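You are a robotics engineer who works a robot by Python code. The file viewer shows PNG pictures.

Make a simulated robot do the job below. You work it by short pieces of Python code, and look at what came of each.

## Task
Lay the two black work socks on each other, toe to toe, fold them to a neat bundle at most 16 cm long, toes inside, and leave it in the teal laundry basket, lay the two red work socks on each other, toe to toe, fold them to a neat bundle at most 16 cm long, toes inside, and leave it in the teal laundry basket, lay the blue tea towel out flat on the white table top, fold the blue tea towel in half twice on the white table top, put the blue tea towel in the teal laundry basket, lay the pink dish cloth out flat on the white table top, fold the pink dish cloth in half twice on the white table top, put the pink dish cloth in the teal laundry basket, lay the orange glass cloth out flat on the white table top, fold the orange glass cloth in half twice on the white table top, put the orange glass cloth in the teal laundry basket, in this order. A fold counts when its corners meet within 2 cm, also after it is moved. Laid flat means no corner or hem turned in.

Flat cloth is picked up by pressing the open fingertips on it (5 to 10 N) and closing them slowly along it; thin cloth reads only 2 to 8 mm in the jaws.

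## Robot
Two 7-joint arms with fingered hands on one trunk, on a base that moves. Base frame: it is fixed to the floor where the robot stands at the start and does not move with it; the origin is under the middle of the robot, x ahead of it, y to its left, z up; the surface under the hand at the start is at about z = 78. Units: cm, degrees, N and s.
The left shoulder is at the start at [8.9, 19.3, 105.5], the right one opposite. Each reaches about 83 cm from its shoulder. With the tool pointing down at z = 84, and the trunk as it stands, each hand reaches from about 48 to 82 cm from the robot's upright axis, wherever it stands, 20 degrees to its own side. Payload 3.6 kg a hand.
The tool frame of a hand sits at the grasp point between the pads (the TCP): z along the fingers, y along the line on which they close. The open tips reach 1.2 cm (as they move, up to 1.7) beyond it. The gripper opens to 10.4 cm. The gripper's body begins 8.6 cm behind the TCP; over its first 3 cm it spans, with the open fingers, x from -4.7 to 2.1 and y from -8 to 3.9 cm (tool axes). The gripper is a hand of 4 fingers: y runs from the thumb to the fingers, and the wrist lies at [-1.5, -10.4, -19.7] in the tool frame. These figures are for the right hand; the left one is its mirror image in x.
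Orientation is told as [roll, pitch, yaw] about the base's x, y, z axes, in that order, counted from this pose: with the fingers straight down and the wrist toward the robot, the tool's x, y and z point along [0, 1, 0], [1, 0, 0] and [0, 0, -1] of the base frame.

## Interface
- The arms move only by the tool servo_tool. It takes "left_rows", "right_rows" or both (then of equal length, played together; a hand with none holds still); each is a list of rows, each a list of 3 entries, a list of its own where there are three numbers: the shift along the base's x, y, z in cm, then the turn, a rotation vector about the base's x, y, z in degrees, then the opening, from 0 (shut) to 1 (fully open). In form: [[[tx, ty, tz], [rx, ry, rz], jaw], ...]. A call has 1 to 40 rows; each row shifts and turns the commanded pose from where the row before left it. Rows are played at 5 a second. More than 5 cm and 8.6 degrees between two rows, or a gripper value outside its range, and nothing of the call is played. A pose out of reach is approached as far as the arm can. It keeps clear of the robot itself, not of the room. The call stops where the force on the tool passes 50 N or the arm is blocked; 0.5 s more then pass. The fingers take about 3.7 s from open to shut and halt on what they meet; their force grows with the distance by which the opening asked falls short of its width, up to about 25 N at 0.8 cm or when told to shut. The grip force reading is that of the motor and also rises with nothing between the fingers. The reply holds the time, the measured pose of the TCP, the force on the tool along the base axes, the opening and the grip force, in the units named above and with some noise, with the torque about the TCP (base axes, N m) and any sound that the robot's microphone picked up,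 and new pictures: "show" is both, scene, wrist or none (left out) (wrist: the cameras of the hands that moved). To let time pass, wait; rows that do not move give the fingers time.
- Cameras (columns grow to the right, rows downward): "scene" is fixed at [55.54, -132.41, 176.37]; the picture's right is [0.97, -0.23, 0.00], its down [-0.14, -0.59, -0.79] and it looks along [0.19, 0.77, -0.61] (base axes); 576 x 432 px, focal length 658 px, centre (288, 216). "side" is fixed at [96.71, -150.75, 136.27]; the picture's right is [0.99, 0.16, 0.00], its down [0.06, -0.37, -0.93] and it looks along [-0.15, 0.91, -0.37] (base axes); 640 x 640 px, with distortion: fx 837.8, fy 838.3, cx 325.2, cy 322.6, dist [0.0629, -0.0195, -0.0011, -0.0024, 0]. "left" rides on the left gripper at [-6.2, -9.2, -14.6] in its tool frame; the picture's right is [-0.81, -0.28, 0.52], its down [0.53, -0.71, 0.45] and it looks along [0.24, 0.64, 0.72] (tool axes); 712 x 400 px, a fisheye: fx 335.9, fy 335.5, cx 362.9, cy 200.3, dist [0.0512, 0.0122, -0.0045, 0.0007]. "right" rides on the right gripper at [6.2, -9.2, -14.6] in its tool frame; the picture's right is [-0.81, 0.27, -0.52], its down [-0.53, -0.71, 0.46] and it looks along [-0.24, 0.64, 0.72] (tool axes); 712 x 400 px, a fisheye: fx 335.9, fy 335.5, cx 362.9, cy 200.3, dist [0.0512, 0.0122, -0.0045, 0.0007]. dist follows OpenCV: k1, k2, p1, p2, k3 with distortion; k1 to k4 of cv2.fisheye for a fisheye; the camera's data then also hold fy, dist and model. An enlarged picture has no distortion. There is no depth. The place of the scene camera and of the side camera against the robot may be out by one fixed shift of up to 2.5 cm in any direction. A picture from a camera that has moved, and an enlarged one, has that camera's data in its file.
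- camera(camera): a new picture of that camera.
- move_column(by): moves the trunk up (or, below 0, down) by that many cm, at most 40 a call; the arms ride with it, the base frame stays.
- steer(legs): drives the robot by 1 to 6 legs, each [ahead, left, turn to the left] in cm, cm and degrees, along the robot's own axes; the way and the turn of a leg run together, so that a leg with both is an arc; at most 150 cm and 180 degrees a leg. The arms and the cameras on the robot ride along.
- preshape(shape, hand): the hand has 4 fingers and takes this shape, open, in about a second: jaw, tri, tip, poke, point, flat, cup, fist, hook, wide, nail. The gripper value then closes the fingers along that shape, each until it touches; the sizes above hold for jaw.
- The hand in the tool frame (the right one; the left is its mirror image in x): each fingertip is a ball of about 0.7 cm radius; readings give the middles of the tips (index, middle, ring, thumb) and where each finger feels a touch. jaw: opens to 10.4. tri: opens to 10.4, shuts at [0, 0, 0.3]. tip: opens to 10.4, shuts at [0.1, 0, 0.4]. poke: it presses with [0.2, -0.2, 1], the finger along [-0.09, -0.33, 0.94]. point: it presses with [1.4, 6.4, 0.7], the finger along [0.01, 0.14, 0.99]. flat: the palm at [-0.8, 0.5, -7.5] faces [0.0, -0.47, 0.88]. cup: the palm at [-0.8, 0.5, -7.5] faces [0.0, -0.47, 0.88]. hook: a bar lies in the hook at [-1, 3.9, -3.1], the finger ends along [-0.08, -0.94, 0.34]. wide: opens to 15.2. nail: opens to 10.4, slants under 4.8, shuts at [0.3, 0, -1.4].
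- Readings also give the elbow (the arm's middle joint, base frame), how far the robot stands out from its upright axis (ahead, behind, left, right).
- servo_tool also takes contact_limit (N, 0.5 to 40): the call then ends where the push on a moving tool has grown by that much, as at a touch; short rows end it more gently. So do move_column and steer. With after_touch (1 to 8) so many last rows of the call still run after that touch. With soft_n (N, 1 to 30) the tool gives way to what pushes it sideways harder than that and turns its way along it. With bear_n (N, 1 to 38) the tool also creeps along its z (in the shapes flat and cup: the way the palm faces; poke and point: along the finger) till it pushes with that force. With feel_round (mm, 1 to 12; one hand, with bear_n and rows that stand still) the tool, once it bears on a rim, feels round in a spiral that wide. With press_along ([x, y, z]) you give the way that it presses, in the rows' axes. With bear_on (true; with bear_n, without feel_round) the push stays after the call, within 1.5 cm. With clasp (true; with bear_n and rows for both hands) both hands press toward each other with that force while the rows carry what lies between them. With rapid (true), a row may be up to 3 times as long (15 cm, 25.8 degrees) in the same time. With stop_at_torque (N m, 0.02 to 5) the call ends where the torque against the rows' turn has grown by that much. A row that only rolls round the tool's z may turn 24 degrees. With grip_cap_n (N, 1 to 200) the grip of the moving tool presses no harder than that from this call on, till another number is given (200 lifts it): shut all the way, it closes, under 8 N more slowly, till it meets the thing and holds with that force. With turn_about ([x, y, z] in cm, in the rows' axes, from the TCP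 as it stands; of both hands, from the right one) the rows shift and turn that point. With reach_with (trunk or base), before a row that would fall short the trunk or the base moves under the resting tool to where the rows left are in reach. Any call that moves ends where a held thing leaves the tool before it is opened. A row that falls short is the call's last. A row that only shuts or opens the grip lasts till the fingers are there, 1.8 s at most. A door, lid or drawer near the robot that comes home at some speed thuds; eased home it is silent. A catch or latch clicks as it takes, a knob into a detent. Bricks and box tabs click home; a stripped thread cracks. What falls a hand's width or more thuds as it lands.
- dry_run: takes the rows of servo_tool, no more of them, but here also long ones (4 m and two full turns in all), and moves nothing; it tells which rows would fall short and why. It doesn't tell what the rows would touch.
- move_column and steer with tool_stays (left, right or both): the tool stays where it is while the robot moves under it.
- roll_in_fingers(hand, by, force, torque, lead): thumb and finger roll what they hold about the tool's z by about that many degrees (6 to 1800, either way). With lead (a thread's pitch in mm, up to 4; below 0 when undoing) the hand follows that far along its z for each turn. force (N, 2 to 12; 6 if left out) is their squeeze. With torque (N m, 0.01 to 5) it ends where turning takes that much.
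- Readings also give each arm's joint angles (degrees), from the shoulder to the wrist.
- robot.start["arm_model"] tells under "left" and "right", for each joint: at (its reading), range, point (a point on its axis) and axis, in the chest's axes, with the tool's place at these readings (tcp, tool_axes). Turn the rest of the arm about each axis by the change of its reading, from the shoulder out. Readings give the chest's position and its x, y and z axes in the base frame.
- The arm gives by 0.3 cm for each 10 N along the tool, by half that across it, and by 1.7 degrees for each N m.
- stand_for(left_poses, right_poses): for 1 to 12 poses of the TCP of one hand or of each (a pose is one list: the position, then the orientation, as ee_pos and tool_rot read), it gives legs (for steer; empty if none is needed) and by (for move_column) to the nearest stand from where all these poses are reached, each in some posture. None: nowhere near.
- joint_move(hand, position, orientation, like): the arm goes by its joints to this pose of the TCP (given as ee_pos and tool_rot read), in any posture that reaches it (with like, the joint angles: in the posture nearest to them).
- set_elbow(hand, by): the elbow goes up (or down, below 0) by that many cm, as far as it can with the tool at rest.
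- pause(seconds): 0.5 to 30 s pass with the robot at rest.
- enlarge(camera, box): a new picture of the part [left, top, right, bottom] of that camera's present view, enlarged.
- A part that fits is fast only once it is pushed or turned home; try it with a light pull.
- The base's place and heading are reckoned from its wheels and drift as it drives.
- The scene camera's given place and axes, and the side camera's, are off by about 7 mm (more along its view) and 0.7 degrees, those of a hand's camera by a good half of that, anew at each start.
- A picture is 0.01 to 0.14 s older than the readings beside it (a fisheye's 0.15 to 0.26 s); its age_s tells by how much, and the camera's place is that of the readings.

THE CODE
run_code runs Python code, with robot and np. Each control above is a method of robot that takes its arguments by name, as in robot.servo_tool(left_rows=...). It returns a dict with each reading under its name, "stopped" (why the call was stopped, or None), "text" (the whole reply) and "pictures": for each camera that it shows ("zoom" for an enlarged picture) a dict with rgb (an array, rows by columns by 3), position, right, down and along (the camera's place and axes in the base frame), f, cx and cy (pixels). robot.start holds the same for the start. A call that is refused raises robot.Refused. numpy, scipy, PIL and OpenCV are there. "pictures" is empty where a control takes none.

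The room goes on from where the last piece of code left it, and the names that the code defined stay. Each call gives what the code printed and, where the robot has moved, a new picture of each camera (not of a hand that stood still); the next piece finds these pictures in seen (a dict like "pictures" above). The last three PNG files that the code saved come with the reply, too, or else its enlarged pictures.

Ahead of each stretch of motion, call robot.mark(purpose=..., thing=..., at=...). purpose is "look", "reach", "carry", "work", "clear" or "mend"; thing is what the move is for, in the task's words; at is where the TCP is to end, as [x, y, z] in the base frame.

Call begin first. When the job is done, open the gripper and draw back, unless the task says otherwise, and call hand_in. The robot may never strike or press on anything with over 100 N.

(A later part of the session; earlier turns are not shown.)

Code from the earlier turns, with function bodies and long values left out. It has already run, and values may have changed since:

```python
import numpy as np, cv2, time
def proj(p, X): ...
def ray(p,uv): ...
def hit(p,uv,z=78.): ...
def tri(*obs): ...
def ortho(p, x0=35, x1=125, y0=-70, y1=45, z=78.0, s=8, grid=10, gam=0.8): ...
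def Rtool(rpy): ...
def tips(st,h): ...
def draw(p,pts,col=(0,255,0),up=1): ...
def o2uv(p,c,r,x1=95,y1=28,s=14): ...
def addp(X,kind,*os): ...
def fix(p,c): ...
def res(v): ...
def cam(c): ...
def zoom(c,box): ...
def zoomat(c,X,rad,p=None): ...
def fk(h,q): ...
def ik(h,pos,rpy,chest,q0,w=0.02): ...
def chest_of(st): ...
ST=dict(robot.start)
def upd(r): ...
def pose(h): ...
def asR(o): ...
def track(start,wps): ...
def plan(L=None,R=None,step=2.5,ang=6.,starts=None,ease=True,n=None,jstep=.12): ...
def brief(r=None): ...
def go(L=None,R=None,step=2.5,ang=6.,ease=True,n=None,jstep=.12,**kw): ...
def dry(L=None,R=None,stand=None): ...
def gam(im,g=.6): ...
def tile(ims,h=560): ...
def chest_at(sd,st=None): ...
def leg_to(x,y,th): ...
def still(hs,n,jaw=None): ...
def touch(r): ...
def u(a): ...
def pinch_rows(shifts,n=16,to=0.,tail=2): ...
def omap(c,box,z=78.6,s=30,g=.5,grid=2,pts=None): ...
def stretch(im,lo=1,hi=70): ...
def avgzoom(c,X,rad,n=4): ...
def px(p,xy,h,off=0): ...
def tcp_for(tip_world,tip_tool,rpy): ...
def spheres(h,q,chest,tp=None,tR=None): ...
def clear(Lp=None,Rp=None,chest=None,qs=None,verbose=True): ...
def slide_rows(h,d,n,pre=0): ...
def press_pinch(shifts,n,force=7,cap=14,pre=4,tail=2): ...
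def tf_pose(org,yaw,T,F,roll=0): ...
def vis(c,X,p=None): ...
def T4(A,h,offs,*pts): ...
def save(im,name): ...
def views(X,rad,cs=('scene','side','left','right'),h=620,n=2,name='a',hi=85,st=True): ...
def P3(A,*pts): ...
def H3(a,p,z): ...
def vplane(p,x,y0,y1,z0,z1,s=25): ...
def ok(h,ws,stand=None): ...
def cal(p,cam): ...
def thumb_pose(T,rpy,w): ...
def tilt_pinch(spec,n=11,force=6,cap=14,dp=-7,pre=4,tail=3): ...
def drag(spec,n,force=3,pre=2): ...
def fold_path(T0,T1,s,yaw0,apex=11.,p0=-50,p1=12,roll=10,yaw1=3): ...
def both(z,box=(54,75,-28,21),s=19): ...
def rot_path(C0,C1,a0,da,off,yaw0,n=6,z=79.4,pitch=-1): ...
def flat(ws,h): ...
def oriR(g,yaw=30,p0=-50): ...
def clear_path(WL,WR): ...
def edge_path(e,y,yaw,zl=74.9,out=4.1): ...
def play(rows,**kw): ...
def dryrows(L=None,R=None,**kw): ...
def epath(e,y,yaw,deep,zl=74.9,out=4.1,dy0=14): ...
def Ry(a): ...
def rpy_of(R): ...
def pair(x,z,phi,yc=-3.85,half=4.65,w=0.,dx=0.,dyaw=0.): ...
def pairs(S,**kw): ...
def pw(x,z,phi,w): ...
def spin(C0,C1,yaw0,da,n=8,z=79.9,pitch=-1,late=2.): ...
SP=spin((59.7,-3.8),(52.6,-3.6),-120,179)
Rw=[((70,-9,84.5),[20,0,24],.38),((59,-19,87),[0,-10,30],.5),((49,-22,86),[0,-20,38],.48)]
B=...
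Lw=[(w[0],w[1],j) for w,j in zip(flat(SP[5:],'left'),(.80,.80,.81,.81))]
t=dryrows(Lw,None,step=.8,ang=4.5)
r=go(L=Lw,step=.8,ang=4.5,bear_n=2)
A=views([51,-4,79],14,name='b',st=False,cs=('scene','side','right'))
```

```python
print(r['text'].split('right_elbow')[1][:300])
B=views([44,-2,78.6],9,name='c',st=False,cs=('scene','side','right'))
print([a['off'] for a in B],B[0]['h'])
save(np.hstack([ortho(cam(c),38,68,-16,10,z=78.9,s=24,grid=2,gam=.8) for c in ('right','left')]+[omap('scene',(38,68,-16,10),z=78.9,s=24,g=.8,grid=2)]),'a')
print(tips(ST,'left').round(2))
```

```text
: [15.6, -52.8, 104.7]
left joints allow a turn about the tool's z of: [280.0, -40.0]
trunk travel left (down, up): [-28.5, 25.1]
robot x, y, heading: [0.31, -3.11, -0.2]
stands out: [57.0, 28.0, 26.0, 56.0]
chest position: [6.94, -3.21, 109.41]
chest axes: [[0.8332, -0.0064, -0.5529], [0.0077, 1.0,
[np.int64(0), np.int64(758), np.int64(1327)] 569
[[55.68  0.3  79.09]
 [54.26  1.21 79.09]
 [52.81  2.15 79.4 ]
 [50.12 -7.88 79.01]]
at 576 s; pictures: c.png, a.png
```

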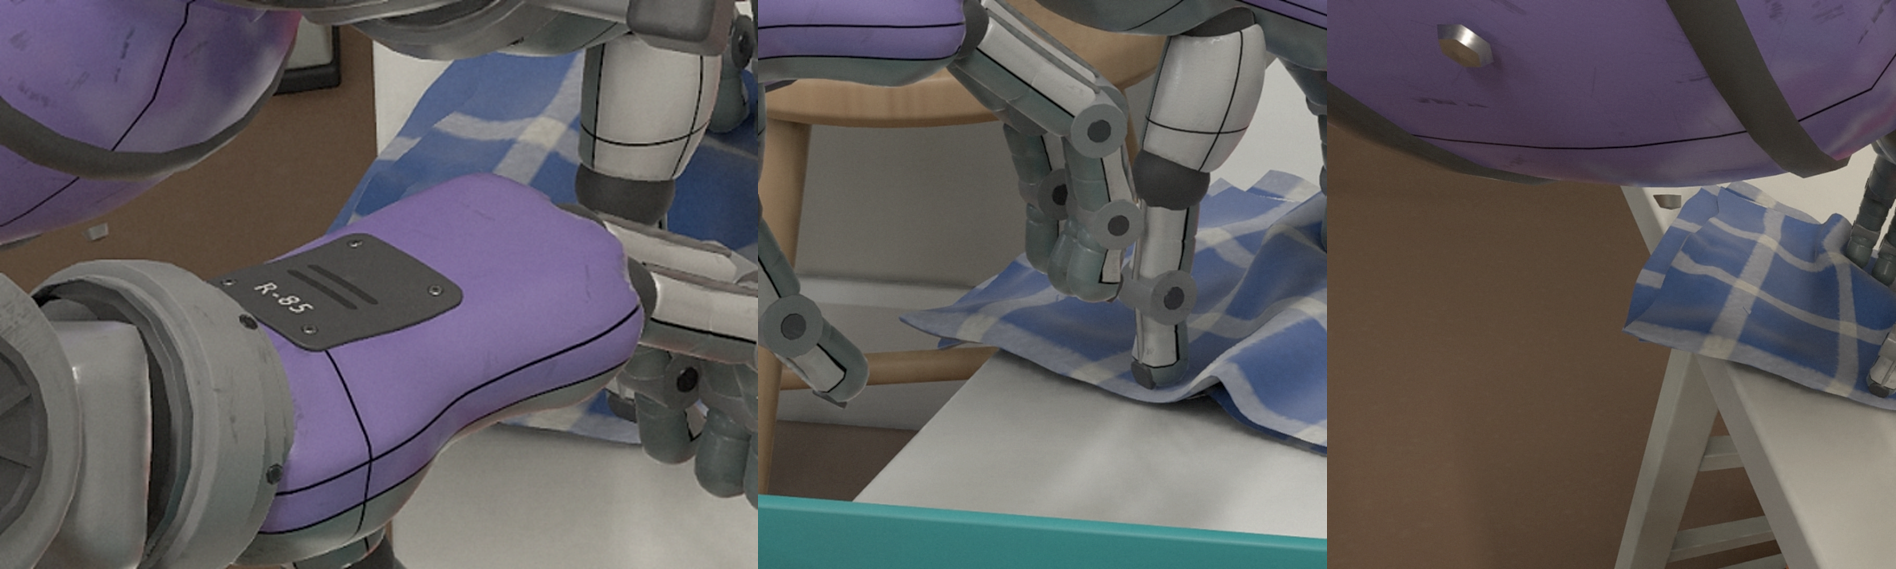

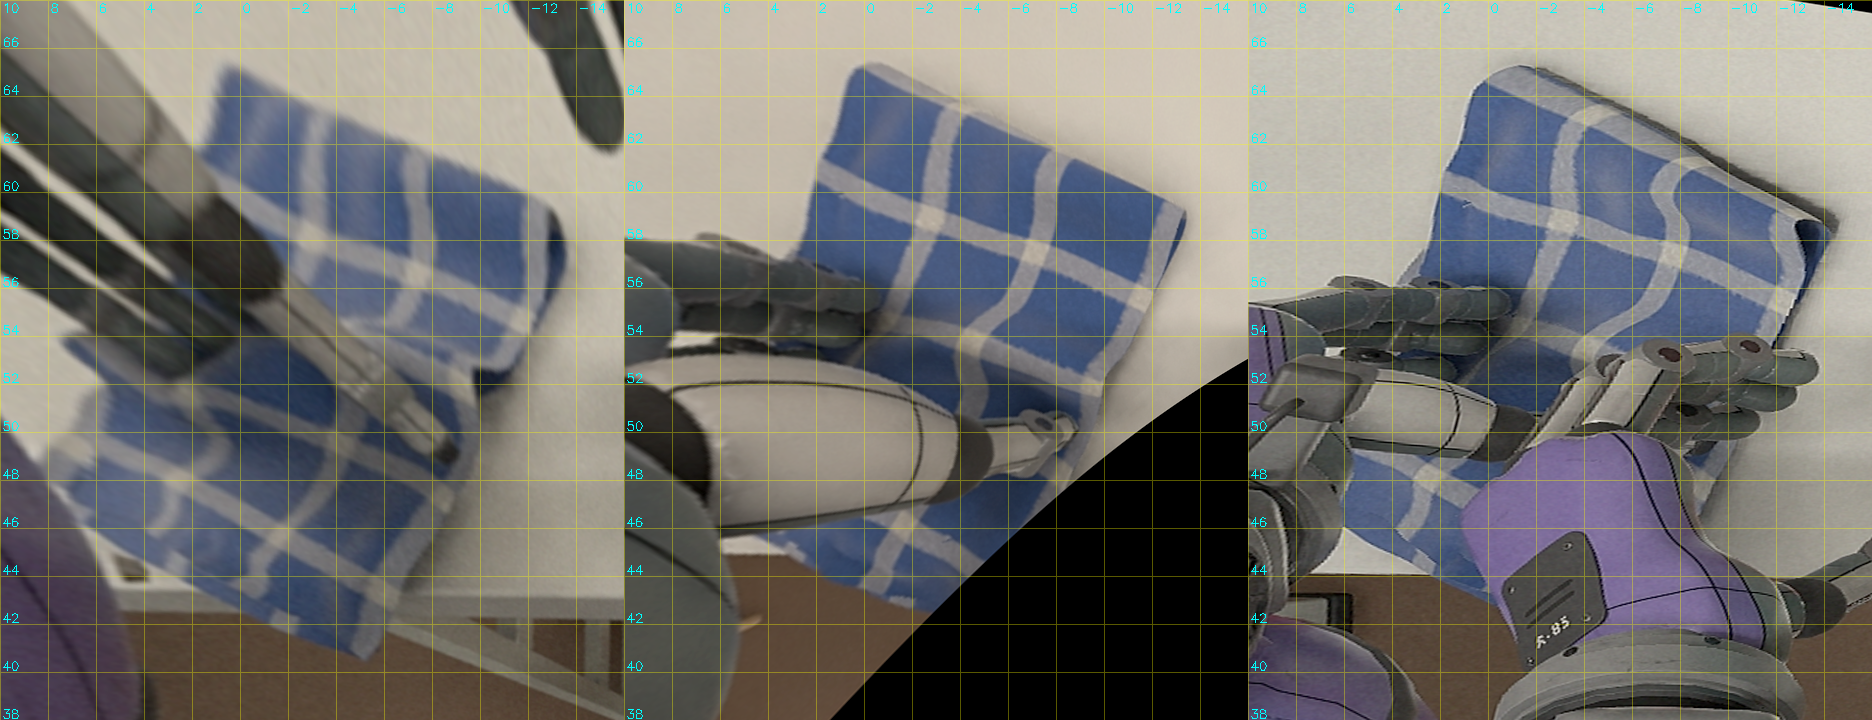

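```python
z=ST['left_ee_pos'][2]
Lw=[((52.0,-3.6,z),[0,-1,73],.81),((51.2,-3.6,z),[0,-1,87],.82)]
t=dryrows(Lw,None,step=.8,ang=3.5); print(t)
if 'every row' in t:
    r=go(L=Lw,step=.8,ang=3.5,bear_n=3); touch(r)
    B=views([46,-3,78.6],11,name='c',st=False,cs=('scene','side','right'))
    save(np.hstack([ortho(cam(c),38,68,-16,10,z=78.9,s=24,grid=2,gam=.8) for c in ('right','left')]+[omap('scene',(38,68,-16,10),z=78.9,s=24,g=.8,grid=2)]),'a')
```

```text
N=10 every row is in reach
t=579.1 stopped=None
 L pos[51.17, -3.58, 79.43] rot[0.3, -0.8, 87.0] F[0.1, 0.8, 5.5] w=8.89 gf=5.3 elbow[25.21, 1.8, 96.8]
 R pos[48.98, -21.96, 86.02] rot[-0.2, -20.2, 37.7] F[-0.2, -0.7, 1.0] w=5.08 gf=0.1 elbow[15.6, -51.2, 109.2]
   left_fingertips: [[-0.57, 4.98, 0.41], [1.1, 5.07, 0.41], [2.76, 4.9, 0.09], [-0.01, -5.02, 0.44]]
   right_fingertips: [[0.55, 3.23, 0.42], [-1.03, 3.2, 0.48], [-2.78, 3.32, 0.0], [-0.04, -3.3, 0.31]]
at 579 s; pictures: scene, left, side, c.png, a.png
```

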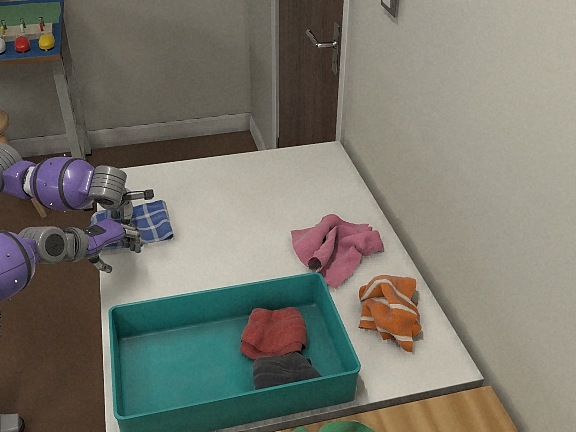

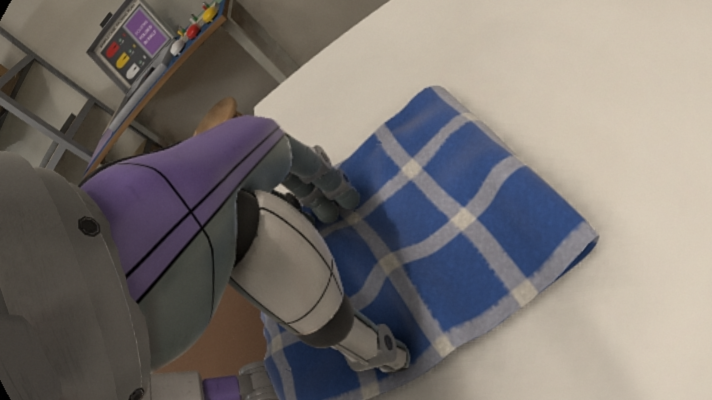

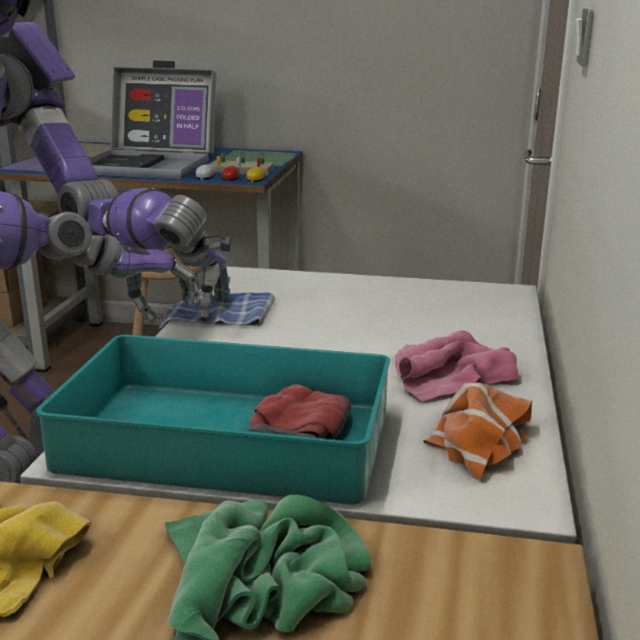

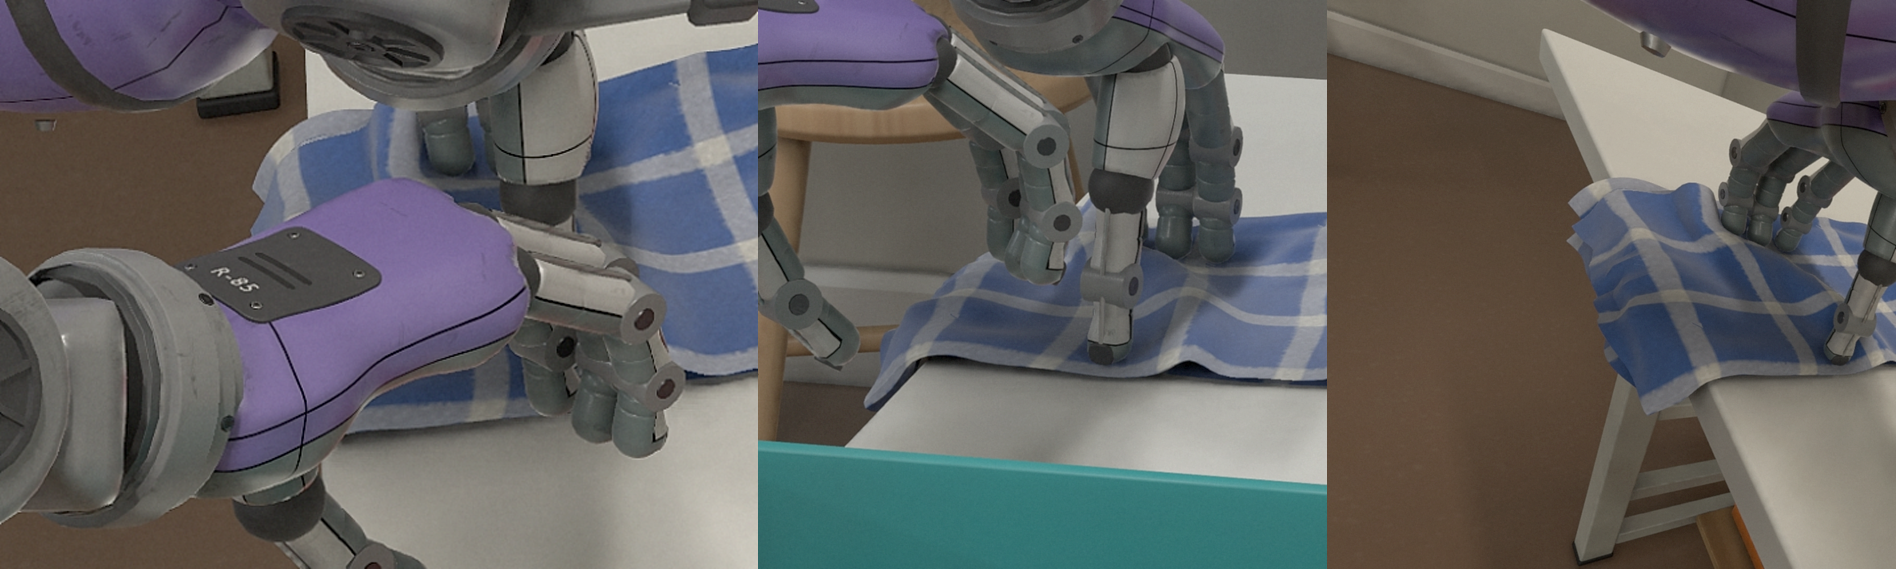

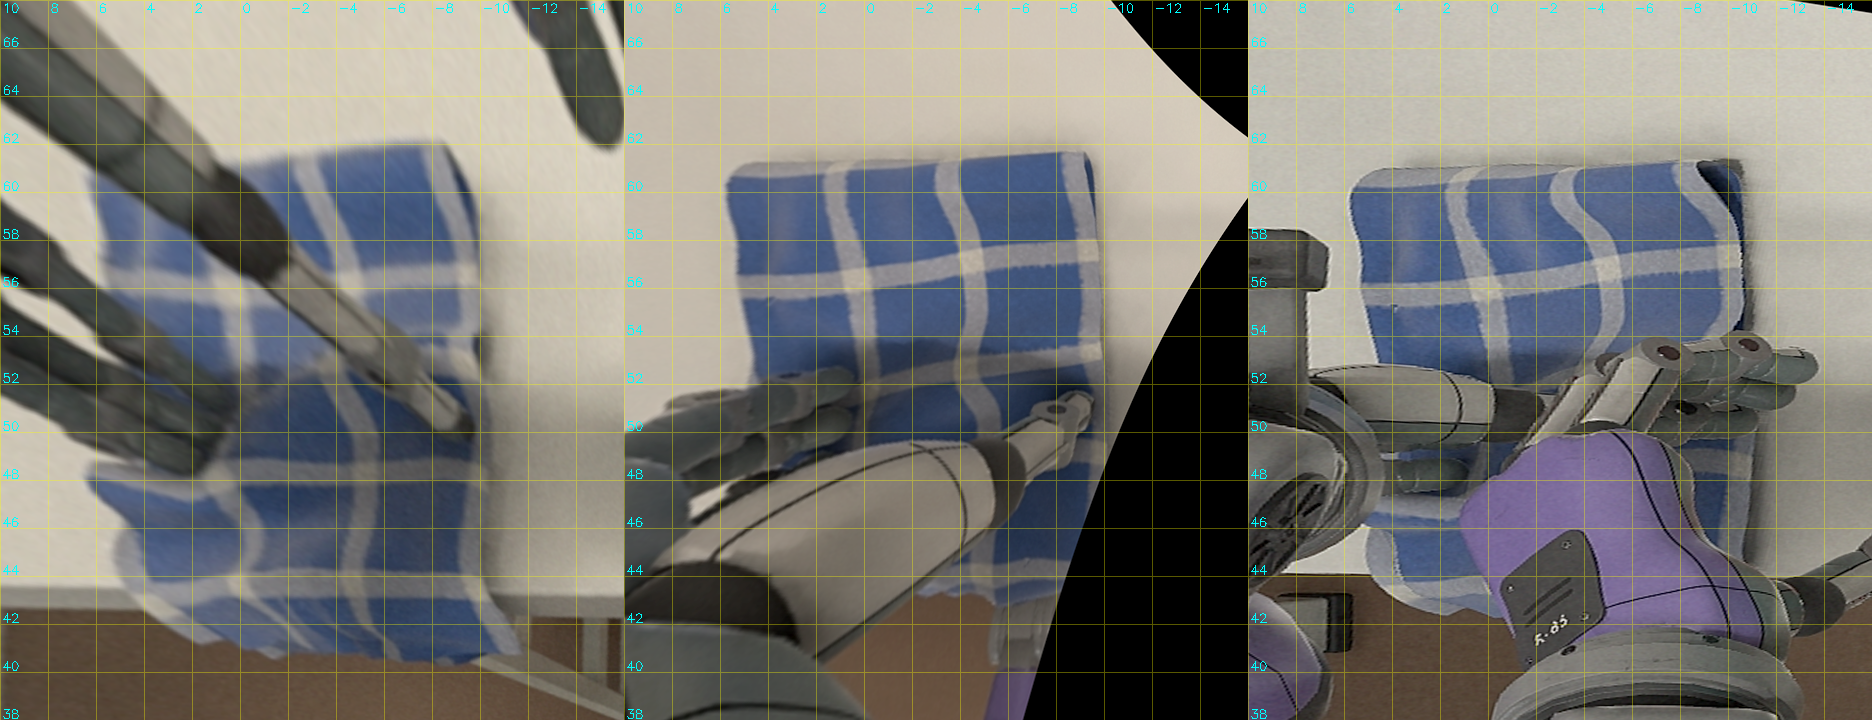

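```python
print(ST['chest position'],ST['trunk travel left (down, up)'])
pl=np.array(ST['left_ee_pos'])
EL=epath(43.95,2,-31,True); ER=epath(43.85,-8.2,31,True,dy0=17)
Lw=[(pl+[0,0,2.5],None,None),((50,2,84.5),[0,-8,20],.65),((47.5,6,83.5),[0,-22,-42],.5)]
Rw=[(None,None,None),((48,-19,85),[0,-22,42],.48),((45.5,-12.5,83.),[0,-27,46],.47)]
t=dryrows(Lw,Rw,step=2.2,ang=7.5); print(t); clear_path(Lw[1:],Rw[1:])
if 'every row' in t:
    robot.mark(purpose='reach',thing='blue tea towel',at=[43,-8,79.5])
    r=go(L=Lw,R=Rw,step=2.2,ang=7.5); print(ST['chest position'])
    B=views([43.5,-3,78],9,name='c',st=False)
    A=views([43,3.5,77.5],4,name='b',st=False)
```

```text
[5.14, -3.17, 118.98] [-28.5, 25.1]
N=21 every row is in reach
(8.2, 'cam', 'knuckle') (9.2, 'fingers', 'fingers') 
t=583.8 stopped=None
 L pos[47.5, 5.96, 83.41] rot[0.2, -22.0, -41.9] F[-0.1, 0.0, 0.0] w=5.18 gf=0.0 elbow[24.7, 43.2, 107.7]
 R pos[45.47, -12.56, 83.03] rot[0.1, -26.7, 46.3] F[-0.8, -1.1, 0.8] w=4.99 gf=0.1 elbow[18.7, -51.2, 98.2]
[7.43, -3.21, 106.97]
at 584 s; pictures: scene, right, left, side, c.png, b.png
```

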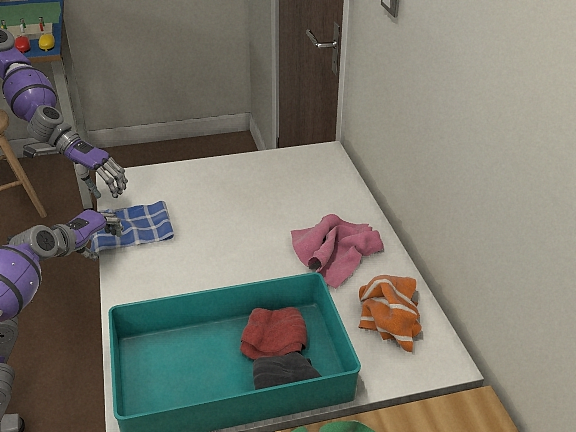

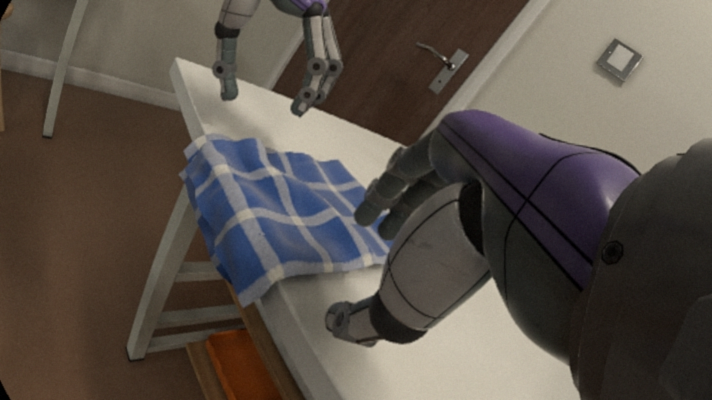

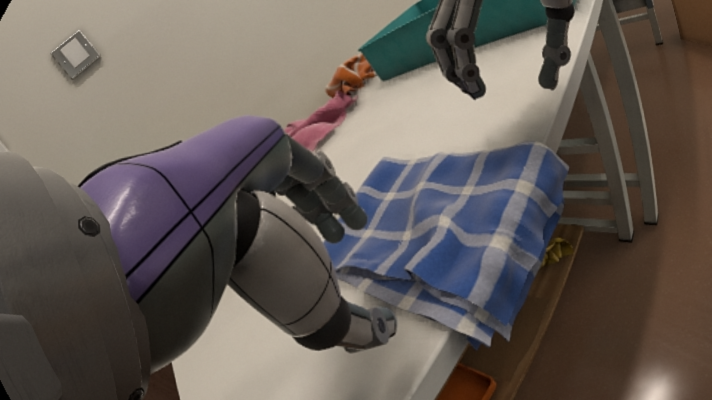

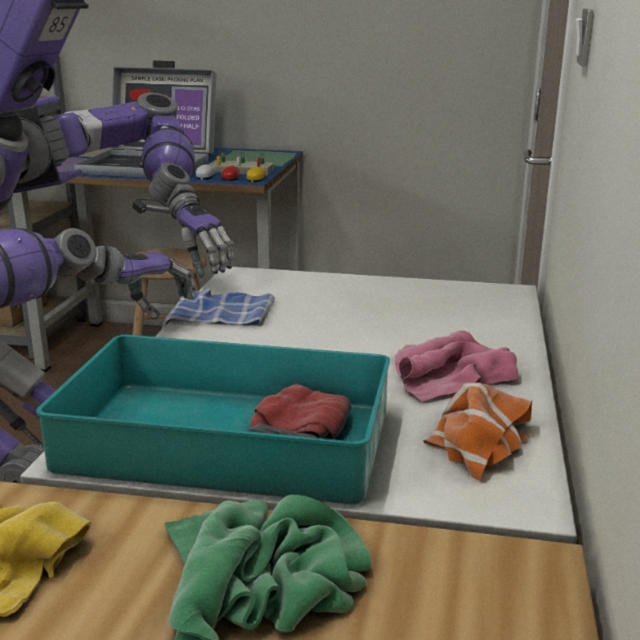

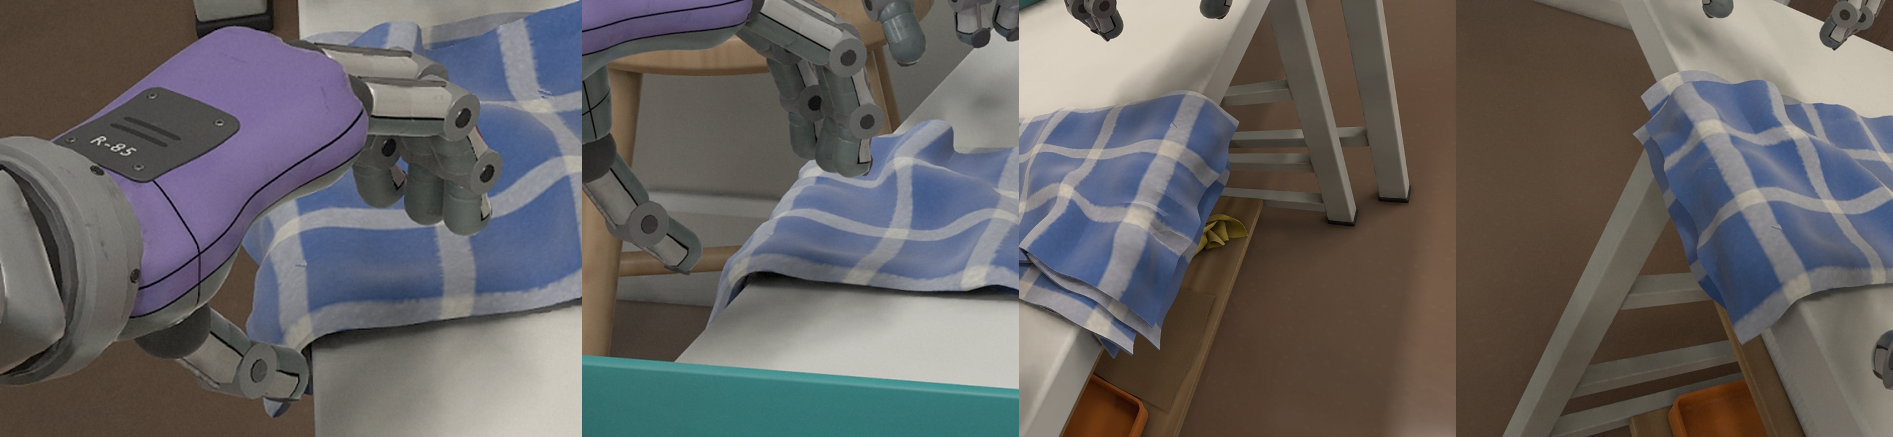

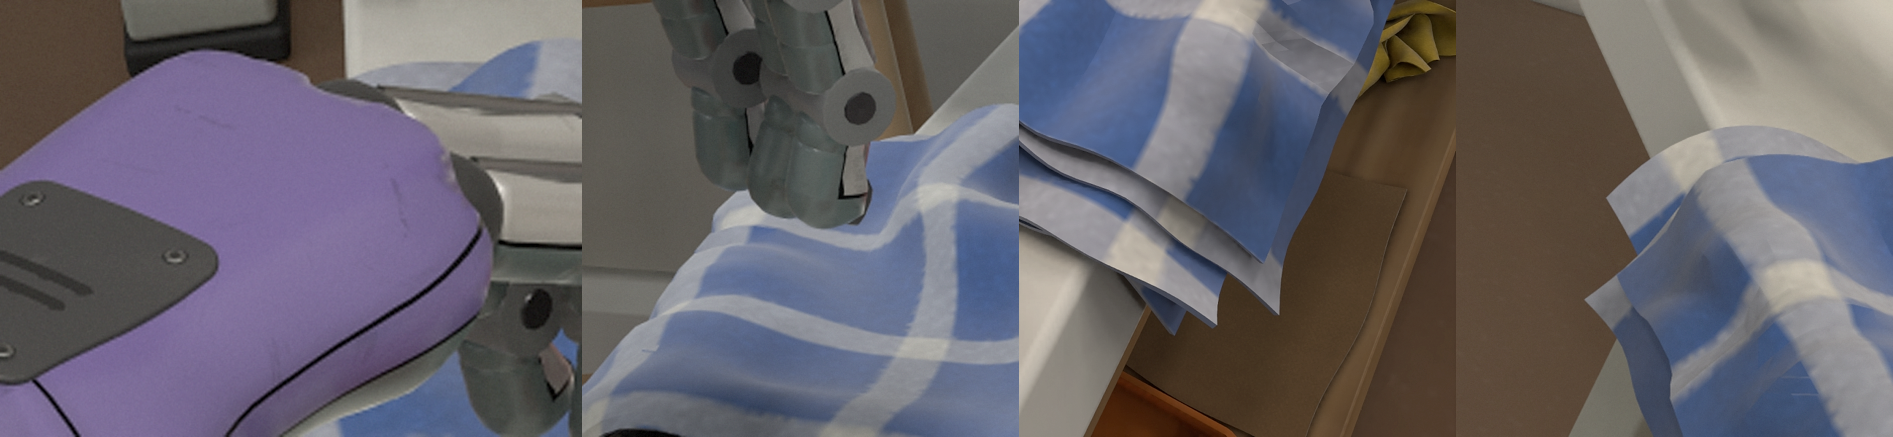

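```python
for n_,a,b in (('L2',(1217,325),(1606,198)),('L3',(1279,314),(1585,300)),('L4',(1263,262),(1620,277))): print(n_,P3(A,None,None,a,b))
o,d=ray(A[2],px(A[2],(1173,333),A[2]['h'],A[2]['off']))
for y in (4.5,5,5.5): print('L1',(o+d*(y-o[1])/d[1]).round(2))
print('crease',P3(B,(268,416),None,(1238,122),(1740,345)), P3(B,None,None,(1238,122),(1740,345)))
C=views([43,-9,77.5],4,name='b',st=False)
D=views([50,4,79],9,name='c',st=False,cs=('left','right'))
```

```text
L2 (array([42.33,  5.55, 76.16]), [0.09, 0.09])
L3 (array([42.23,  4.38, 74.46]), [0.09, 0.09])
L4 (array([42.37,  3.86, 75.52]), [0.07, 0.07])
L1 [46.65  4.5  70.26]
L1 [45.48  5.   72.22]
L1 [44.32  5.5  74.18]
crease (array([42.24, -9.91, 75.64]), [0.18, 0.18, 0.03]) (array([42.37, -9.89, 75.58]), [0.07, 0.07])
at 584 s; pictures: b.png, c.png
```

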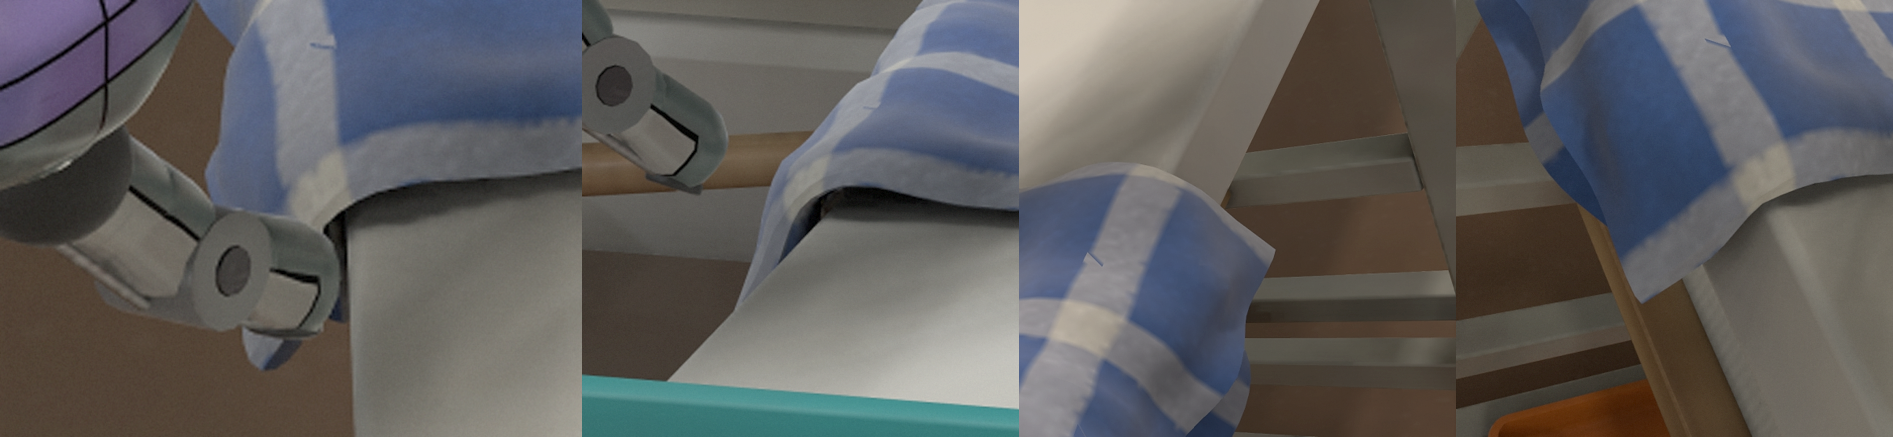

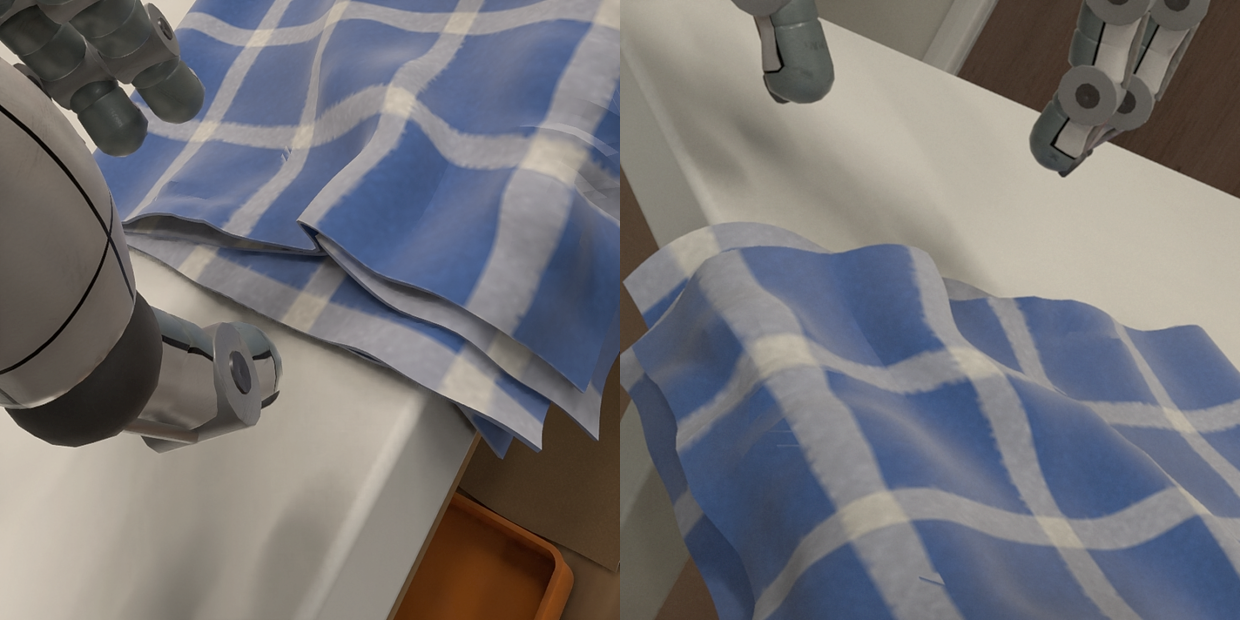

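```python
print([a['off'] for a in D],D[0]['h'])
print('ridge apex edge',P3(D,(300,222),(915,247)))
print('ridge at stripe',P3(D,(398,98),(962,358)))
print('stripe x last',P3(D,(548,160),(785,355)))
print('stripe x 2nd',P3(D,(315,108),(1055,385)) )
for p in [(135,235),(200,280),(300,335),(440,392)]: print('L2 edge',H3(D[0],p,78.35))
for p in [(150,214),(215,232),(300,250)]: print('L4 edge',H3(D[0],p,78.9))
for p in [(400,290),(490,322)]: print('L4 edge',H3(D[0],p,79.0))
save(np.hstack([ortho(cam(c),38,66,-14,10,z=79,s=26,grid=2,gam=.8) for c in ('right','left')]),'a')
```

```text
[np.int64(0), np.int64(620)] 620
ridge apex edge (array([47.64,  3.91, 80.04]), [0.15, 0.15])
ridge at stripe (array([47.19, -0.33, 79.79]), [0.2, 0.2])
stripe x last (array([43.39,  0.14, 78.64]), [0.1, 0.1])
stripe x 2nd (array([50.45, -0.1 , 79.34]), [0.17, 0.17])
L2 edge [56.16  4.96 78.35]
L2 edge [52.01  5.56 78.35]
L2 edge [47.62  5.92 78.35]
L2 edge [43.55  5.89 78.35]
L4 edge [55.32  4.33 78.9 ]
L4 edge [51.96  4.26 78.9 ]
L4 edge [48.58  4.05 78.9 ]
L4 edge [45.1   4.32 79.  ]
L4 edge [42.78  4.41 79.  ]
at 584 s; pictures: a.png
```

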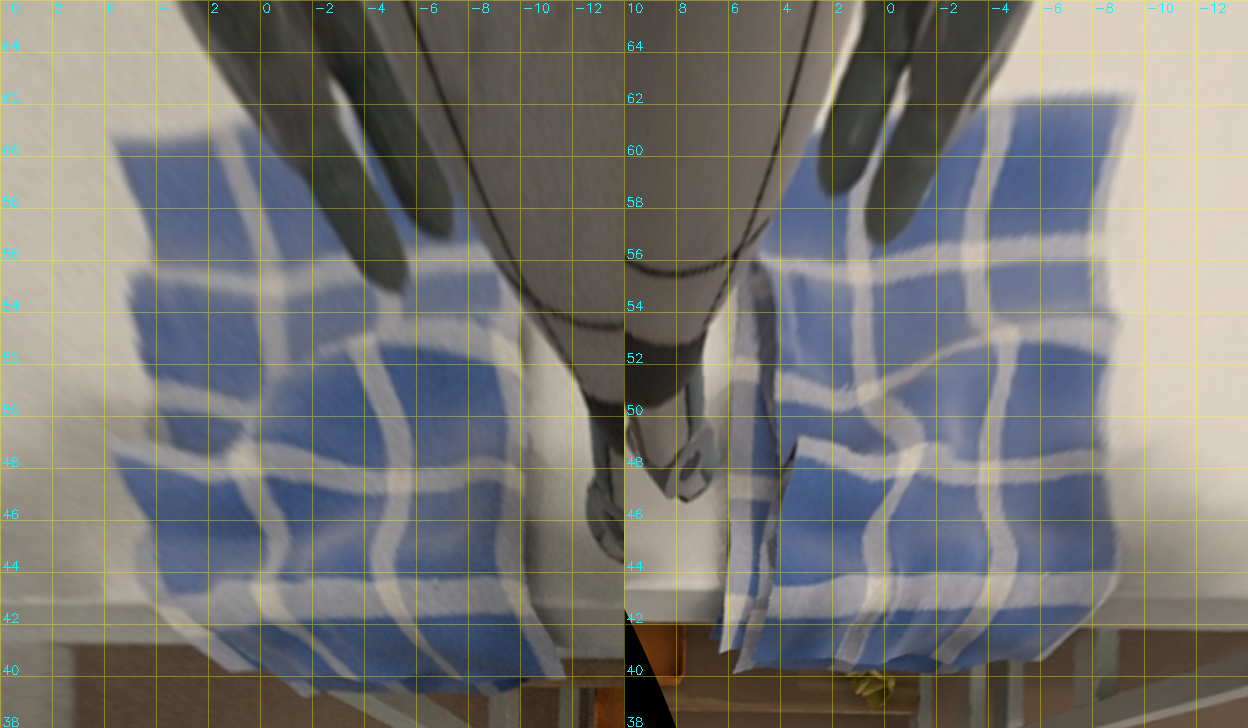

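```python
Pg=np.array([47.6,2.3,79.95])
Lw=[(Pg+[0,.6,1.8],[0,-6,-18],.27),(Pg,[0,-2,-8],.25)]
t=dryrows(Lw,None,step=1.,ang=6); print(t); clear_path(Lw,[(ST['right_ee_pos'],ST['right_tool_rot'])]*2)
if 'every row' in t:
    robot.mark(purpose='mend',thing='blue tea towel',at=[float(x) for x in Pg])
    r=go(L=Lw,step=1.,ang=6); touch(r); print(tips(ST,'left').round(2))
    D=views([47,3,79],6,name='c',st=False)
```

```text
N=9 every row is in reach
(8.1, 'fingers', 'fingers') (7.6, 'knuckle', 'fingers') 
t=586.0 stopped=None
 L pos[47.58, 2.3, 79.97] rot[0.0, -2.0, -8.0] F[-0.2, 0.4, -0.1] w=2.74 gf=0.1 elbow[35.7, 32.2, 110.1]
 R pos[45.47, -12.57, 83.0] rot[0.2, -26.7, 46.2] F[-0.6, -0.9, 1.0] w=4.99 gf=0.1 elbow[18.7, -51.3, 98.2]
   left_fingertips: [[-0.58, 1.86, 0.29], [1.04, 2.19, 0.4], [2.73, 2.09, 0.05], [0.03, -1.89, 0.22]]
   right_fingertips: [[0.55, 3.23, 0.42], [-1.03, 3.2, 0.48], [-2.79, 3.3, 0.0], [-0.04, -3.3, 0.31]]
[[49.35  1.47 79.75]
 [49.91  3.02 79.65]
 [50.03  4.71 79.99]
 [45.72  2.59 79.68]]
at 586 s; pictures: scene, left, side, c.png
```

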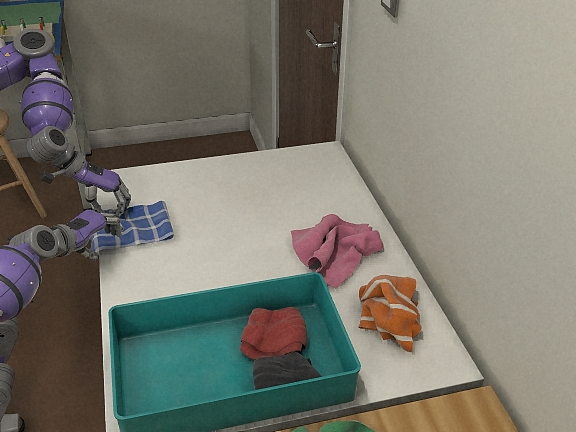

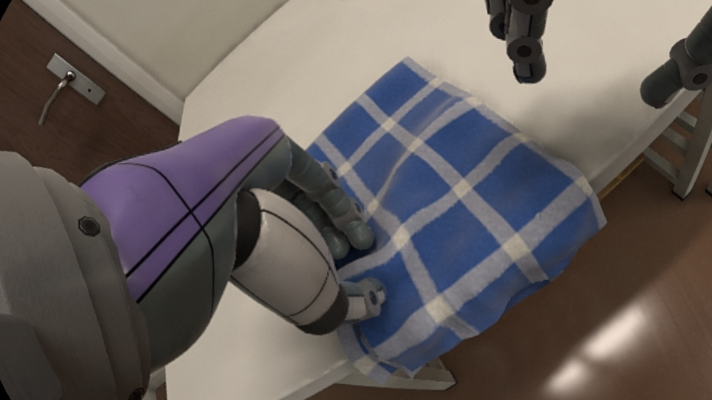

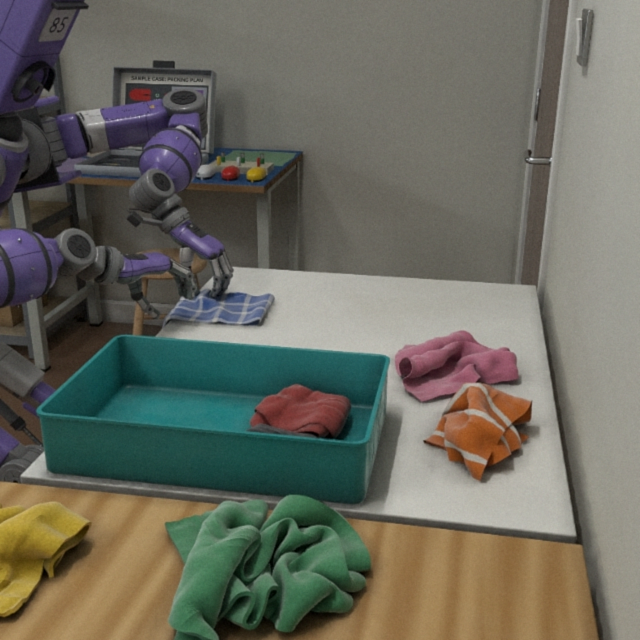

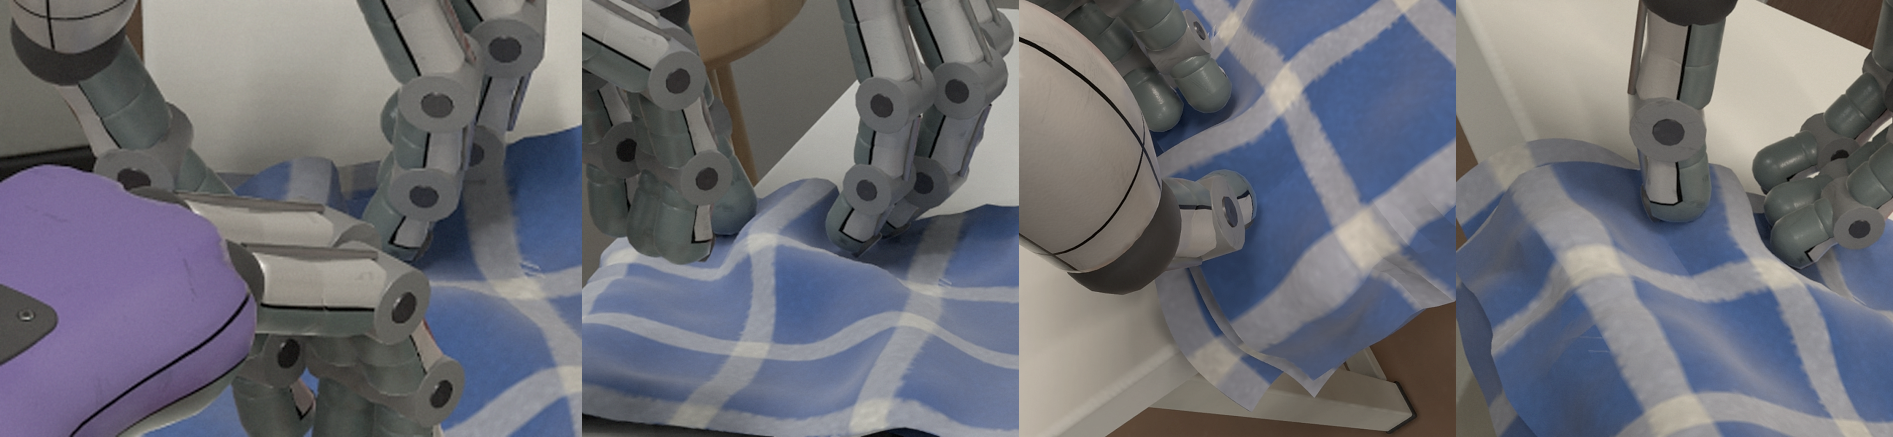

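```python
r=go(L=[(Pg+[-.15,0,-.15],None,0.)],n=6,grip_cap_n=8); r=play(still(['left'],3)); brief(); touch(r)
D=views([46,3,78.5],6,name='c',st=False,cs=('side','left','right'))
```

```text
t=588.5 stopped=None
 L pos[47.47, 2.35, 79.76] rot[-0.2, -2.0, -8.2] F[-0.1, 0.2, 0.3] w=1.13 gf=7.7 elbow[35.7, 32.3, 109.9]
 R pos[45.47, -12.57, 83.01] rot[0.2, -26.7, 46.2] F[-0.6, -1.0, 0.9] w=4.99 gf=0.0 elbow[18.7, -51.3, 98.2]
t=589.2 stopped=None
 L pos[47.48, 2.36, 79.77] rot[-0.2, -2.0, -8.2] F[0.0, 0.2, 0.3] w=1.04 gf=8.6 elbow[35.7, 32.3, 109.9]
 R pos[45.47, -12.57, 83.01] rot[0.2, -26.7, 46.2] F[-0.6, -0.9, 1.1] w=4.99 gf=0.0 elbow[18.7, -51.3, 98.2]
   left_fingertips: [[-0.61, 1.06, 0.27], [1.06, 1.01, 0.34], [2.77, 0.84, 0.04], [-0.11, -0.51, 0.04]]
   right_fingertips: [[0.55, 3.23, 0.42], [-1.03, 3.2, 0.48], [-2.79, 3.3, 0.0], [-0.04, -3.3, 0.31]]
at 589 s; pictures: scene, left, side, c.png
```

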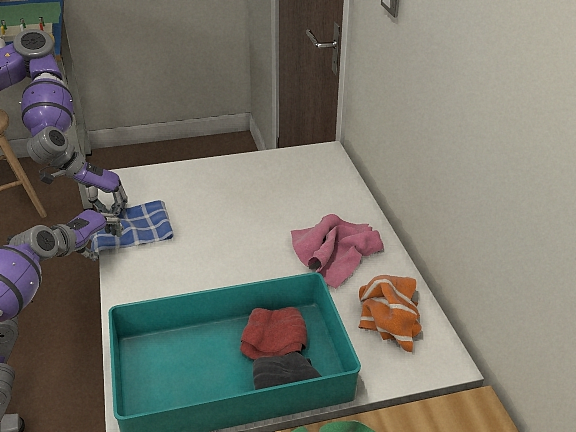

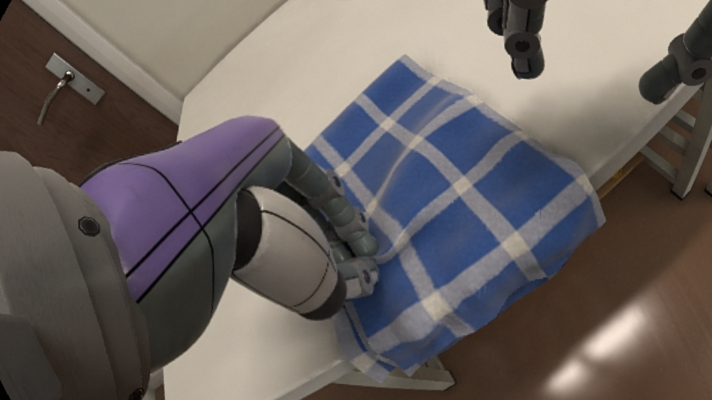

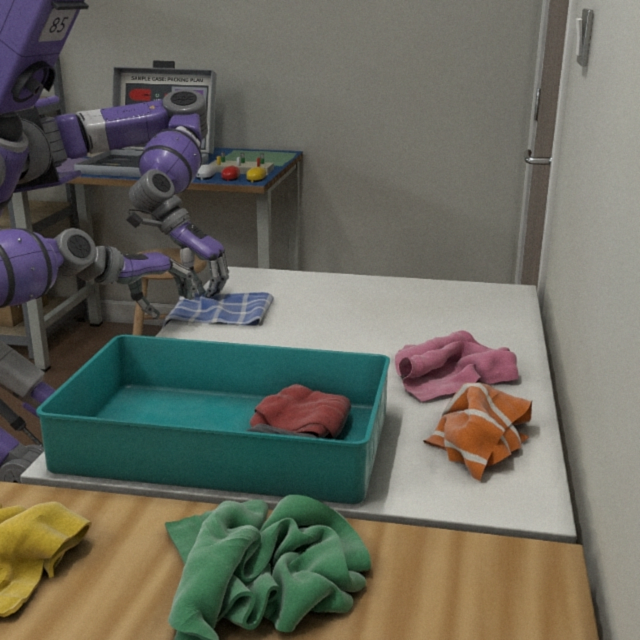

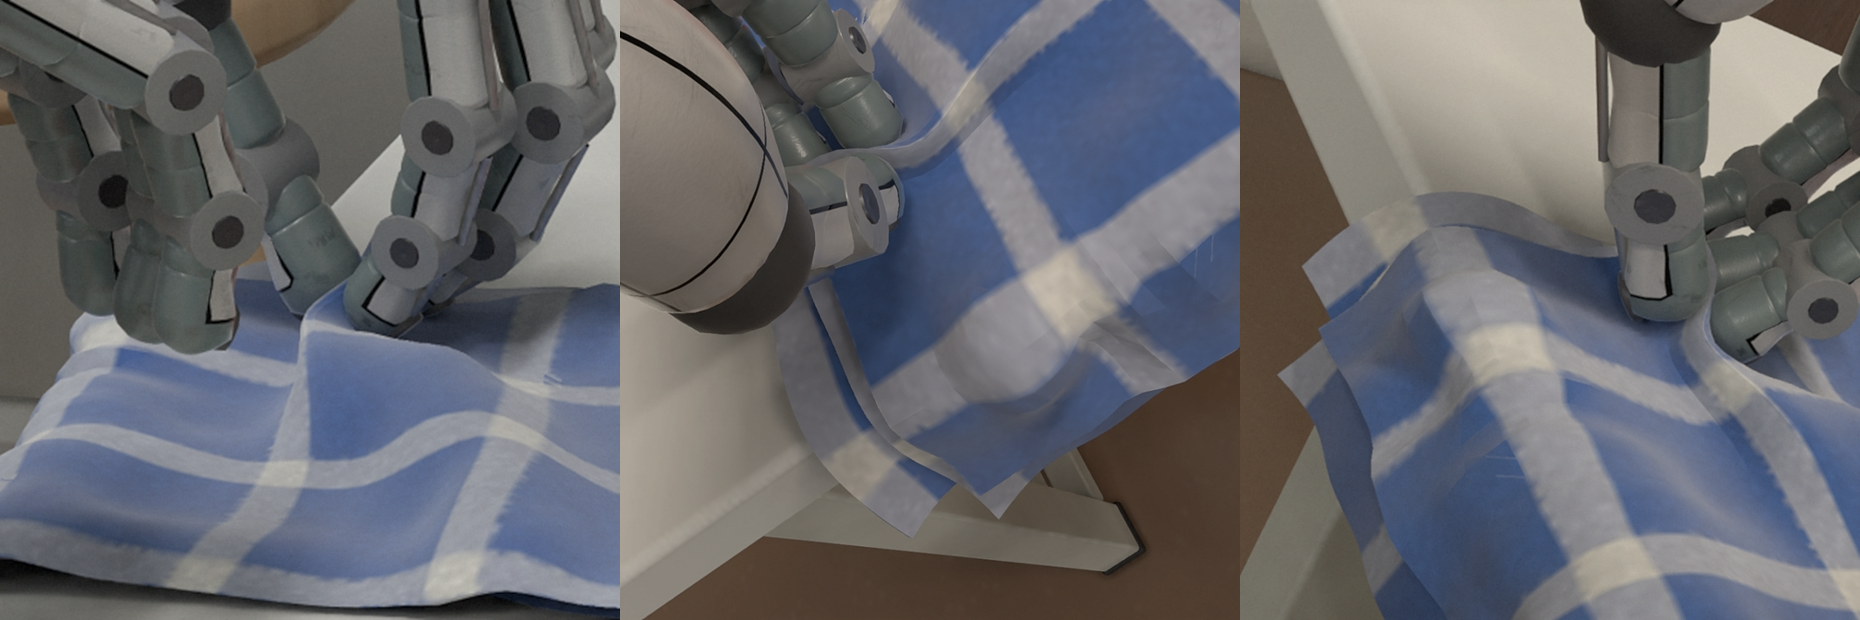

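```python
p=np.array(ST['left_ee_pos'])
r=go(L=[(p+[0,0,.8],None,0.),(p+[0.1,1.5,.8],None,0.)],step=.5); touch(r)
D=views([44,3.5,77.5],5,name='c',st=False,cs=('left','right'))
save(np.hstack([ortho(cam(c),38,66,-14,10,z=78.8,s=26,grid=2,gam=.8) for c in ('right','left')]),'a')
```

```text
t=590.9 stopped=None
 L pos[47.55, 3.79, 80.58] rot[-0.2, -2.0, -8.2] F[-0.1, 0.0, -0.2] w=1.03 gf=8.1 elbow[34.6, 33.9, 110.2]
 R pos[45.47, -12.57, 83.01] rot[0.2, -26.7, 46.2] F[-0.6, -1.0, 1.1] w=4.99 gf=0.1 elbow[18.7, -51.3, 98.2]
   left_fingertips: [[-0.61, 1.06, 0.27], [1.06, 1.01, 0.34], [2.73, 0.78, 0.0], [-0.11, -0.51, 0.04]]
   right_fingertips: [[0.55, 3.23, 0.42], [-1.03, 3.2, 0.48], [-2.79, 3.3, 0.0], [-0.04, -3.3, 0.31]]
at 591 s; pictures: scene, left, side, c.png, a.png
```

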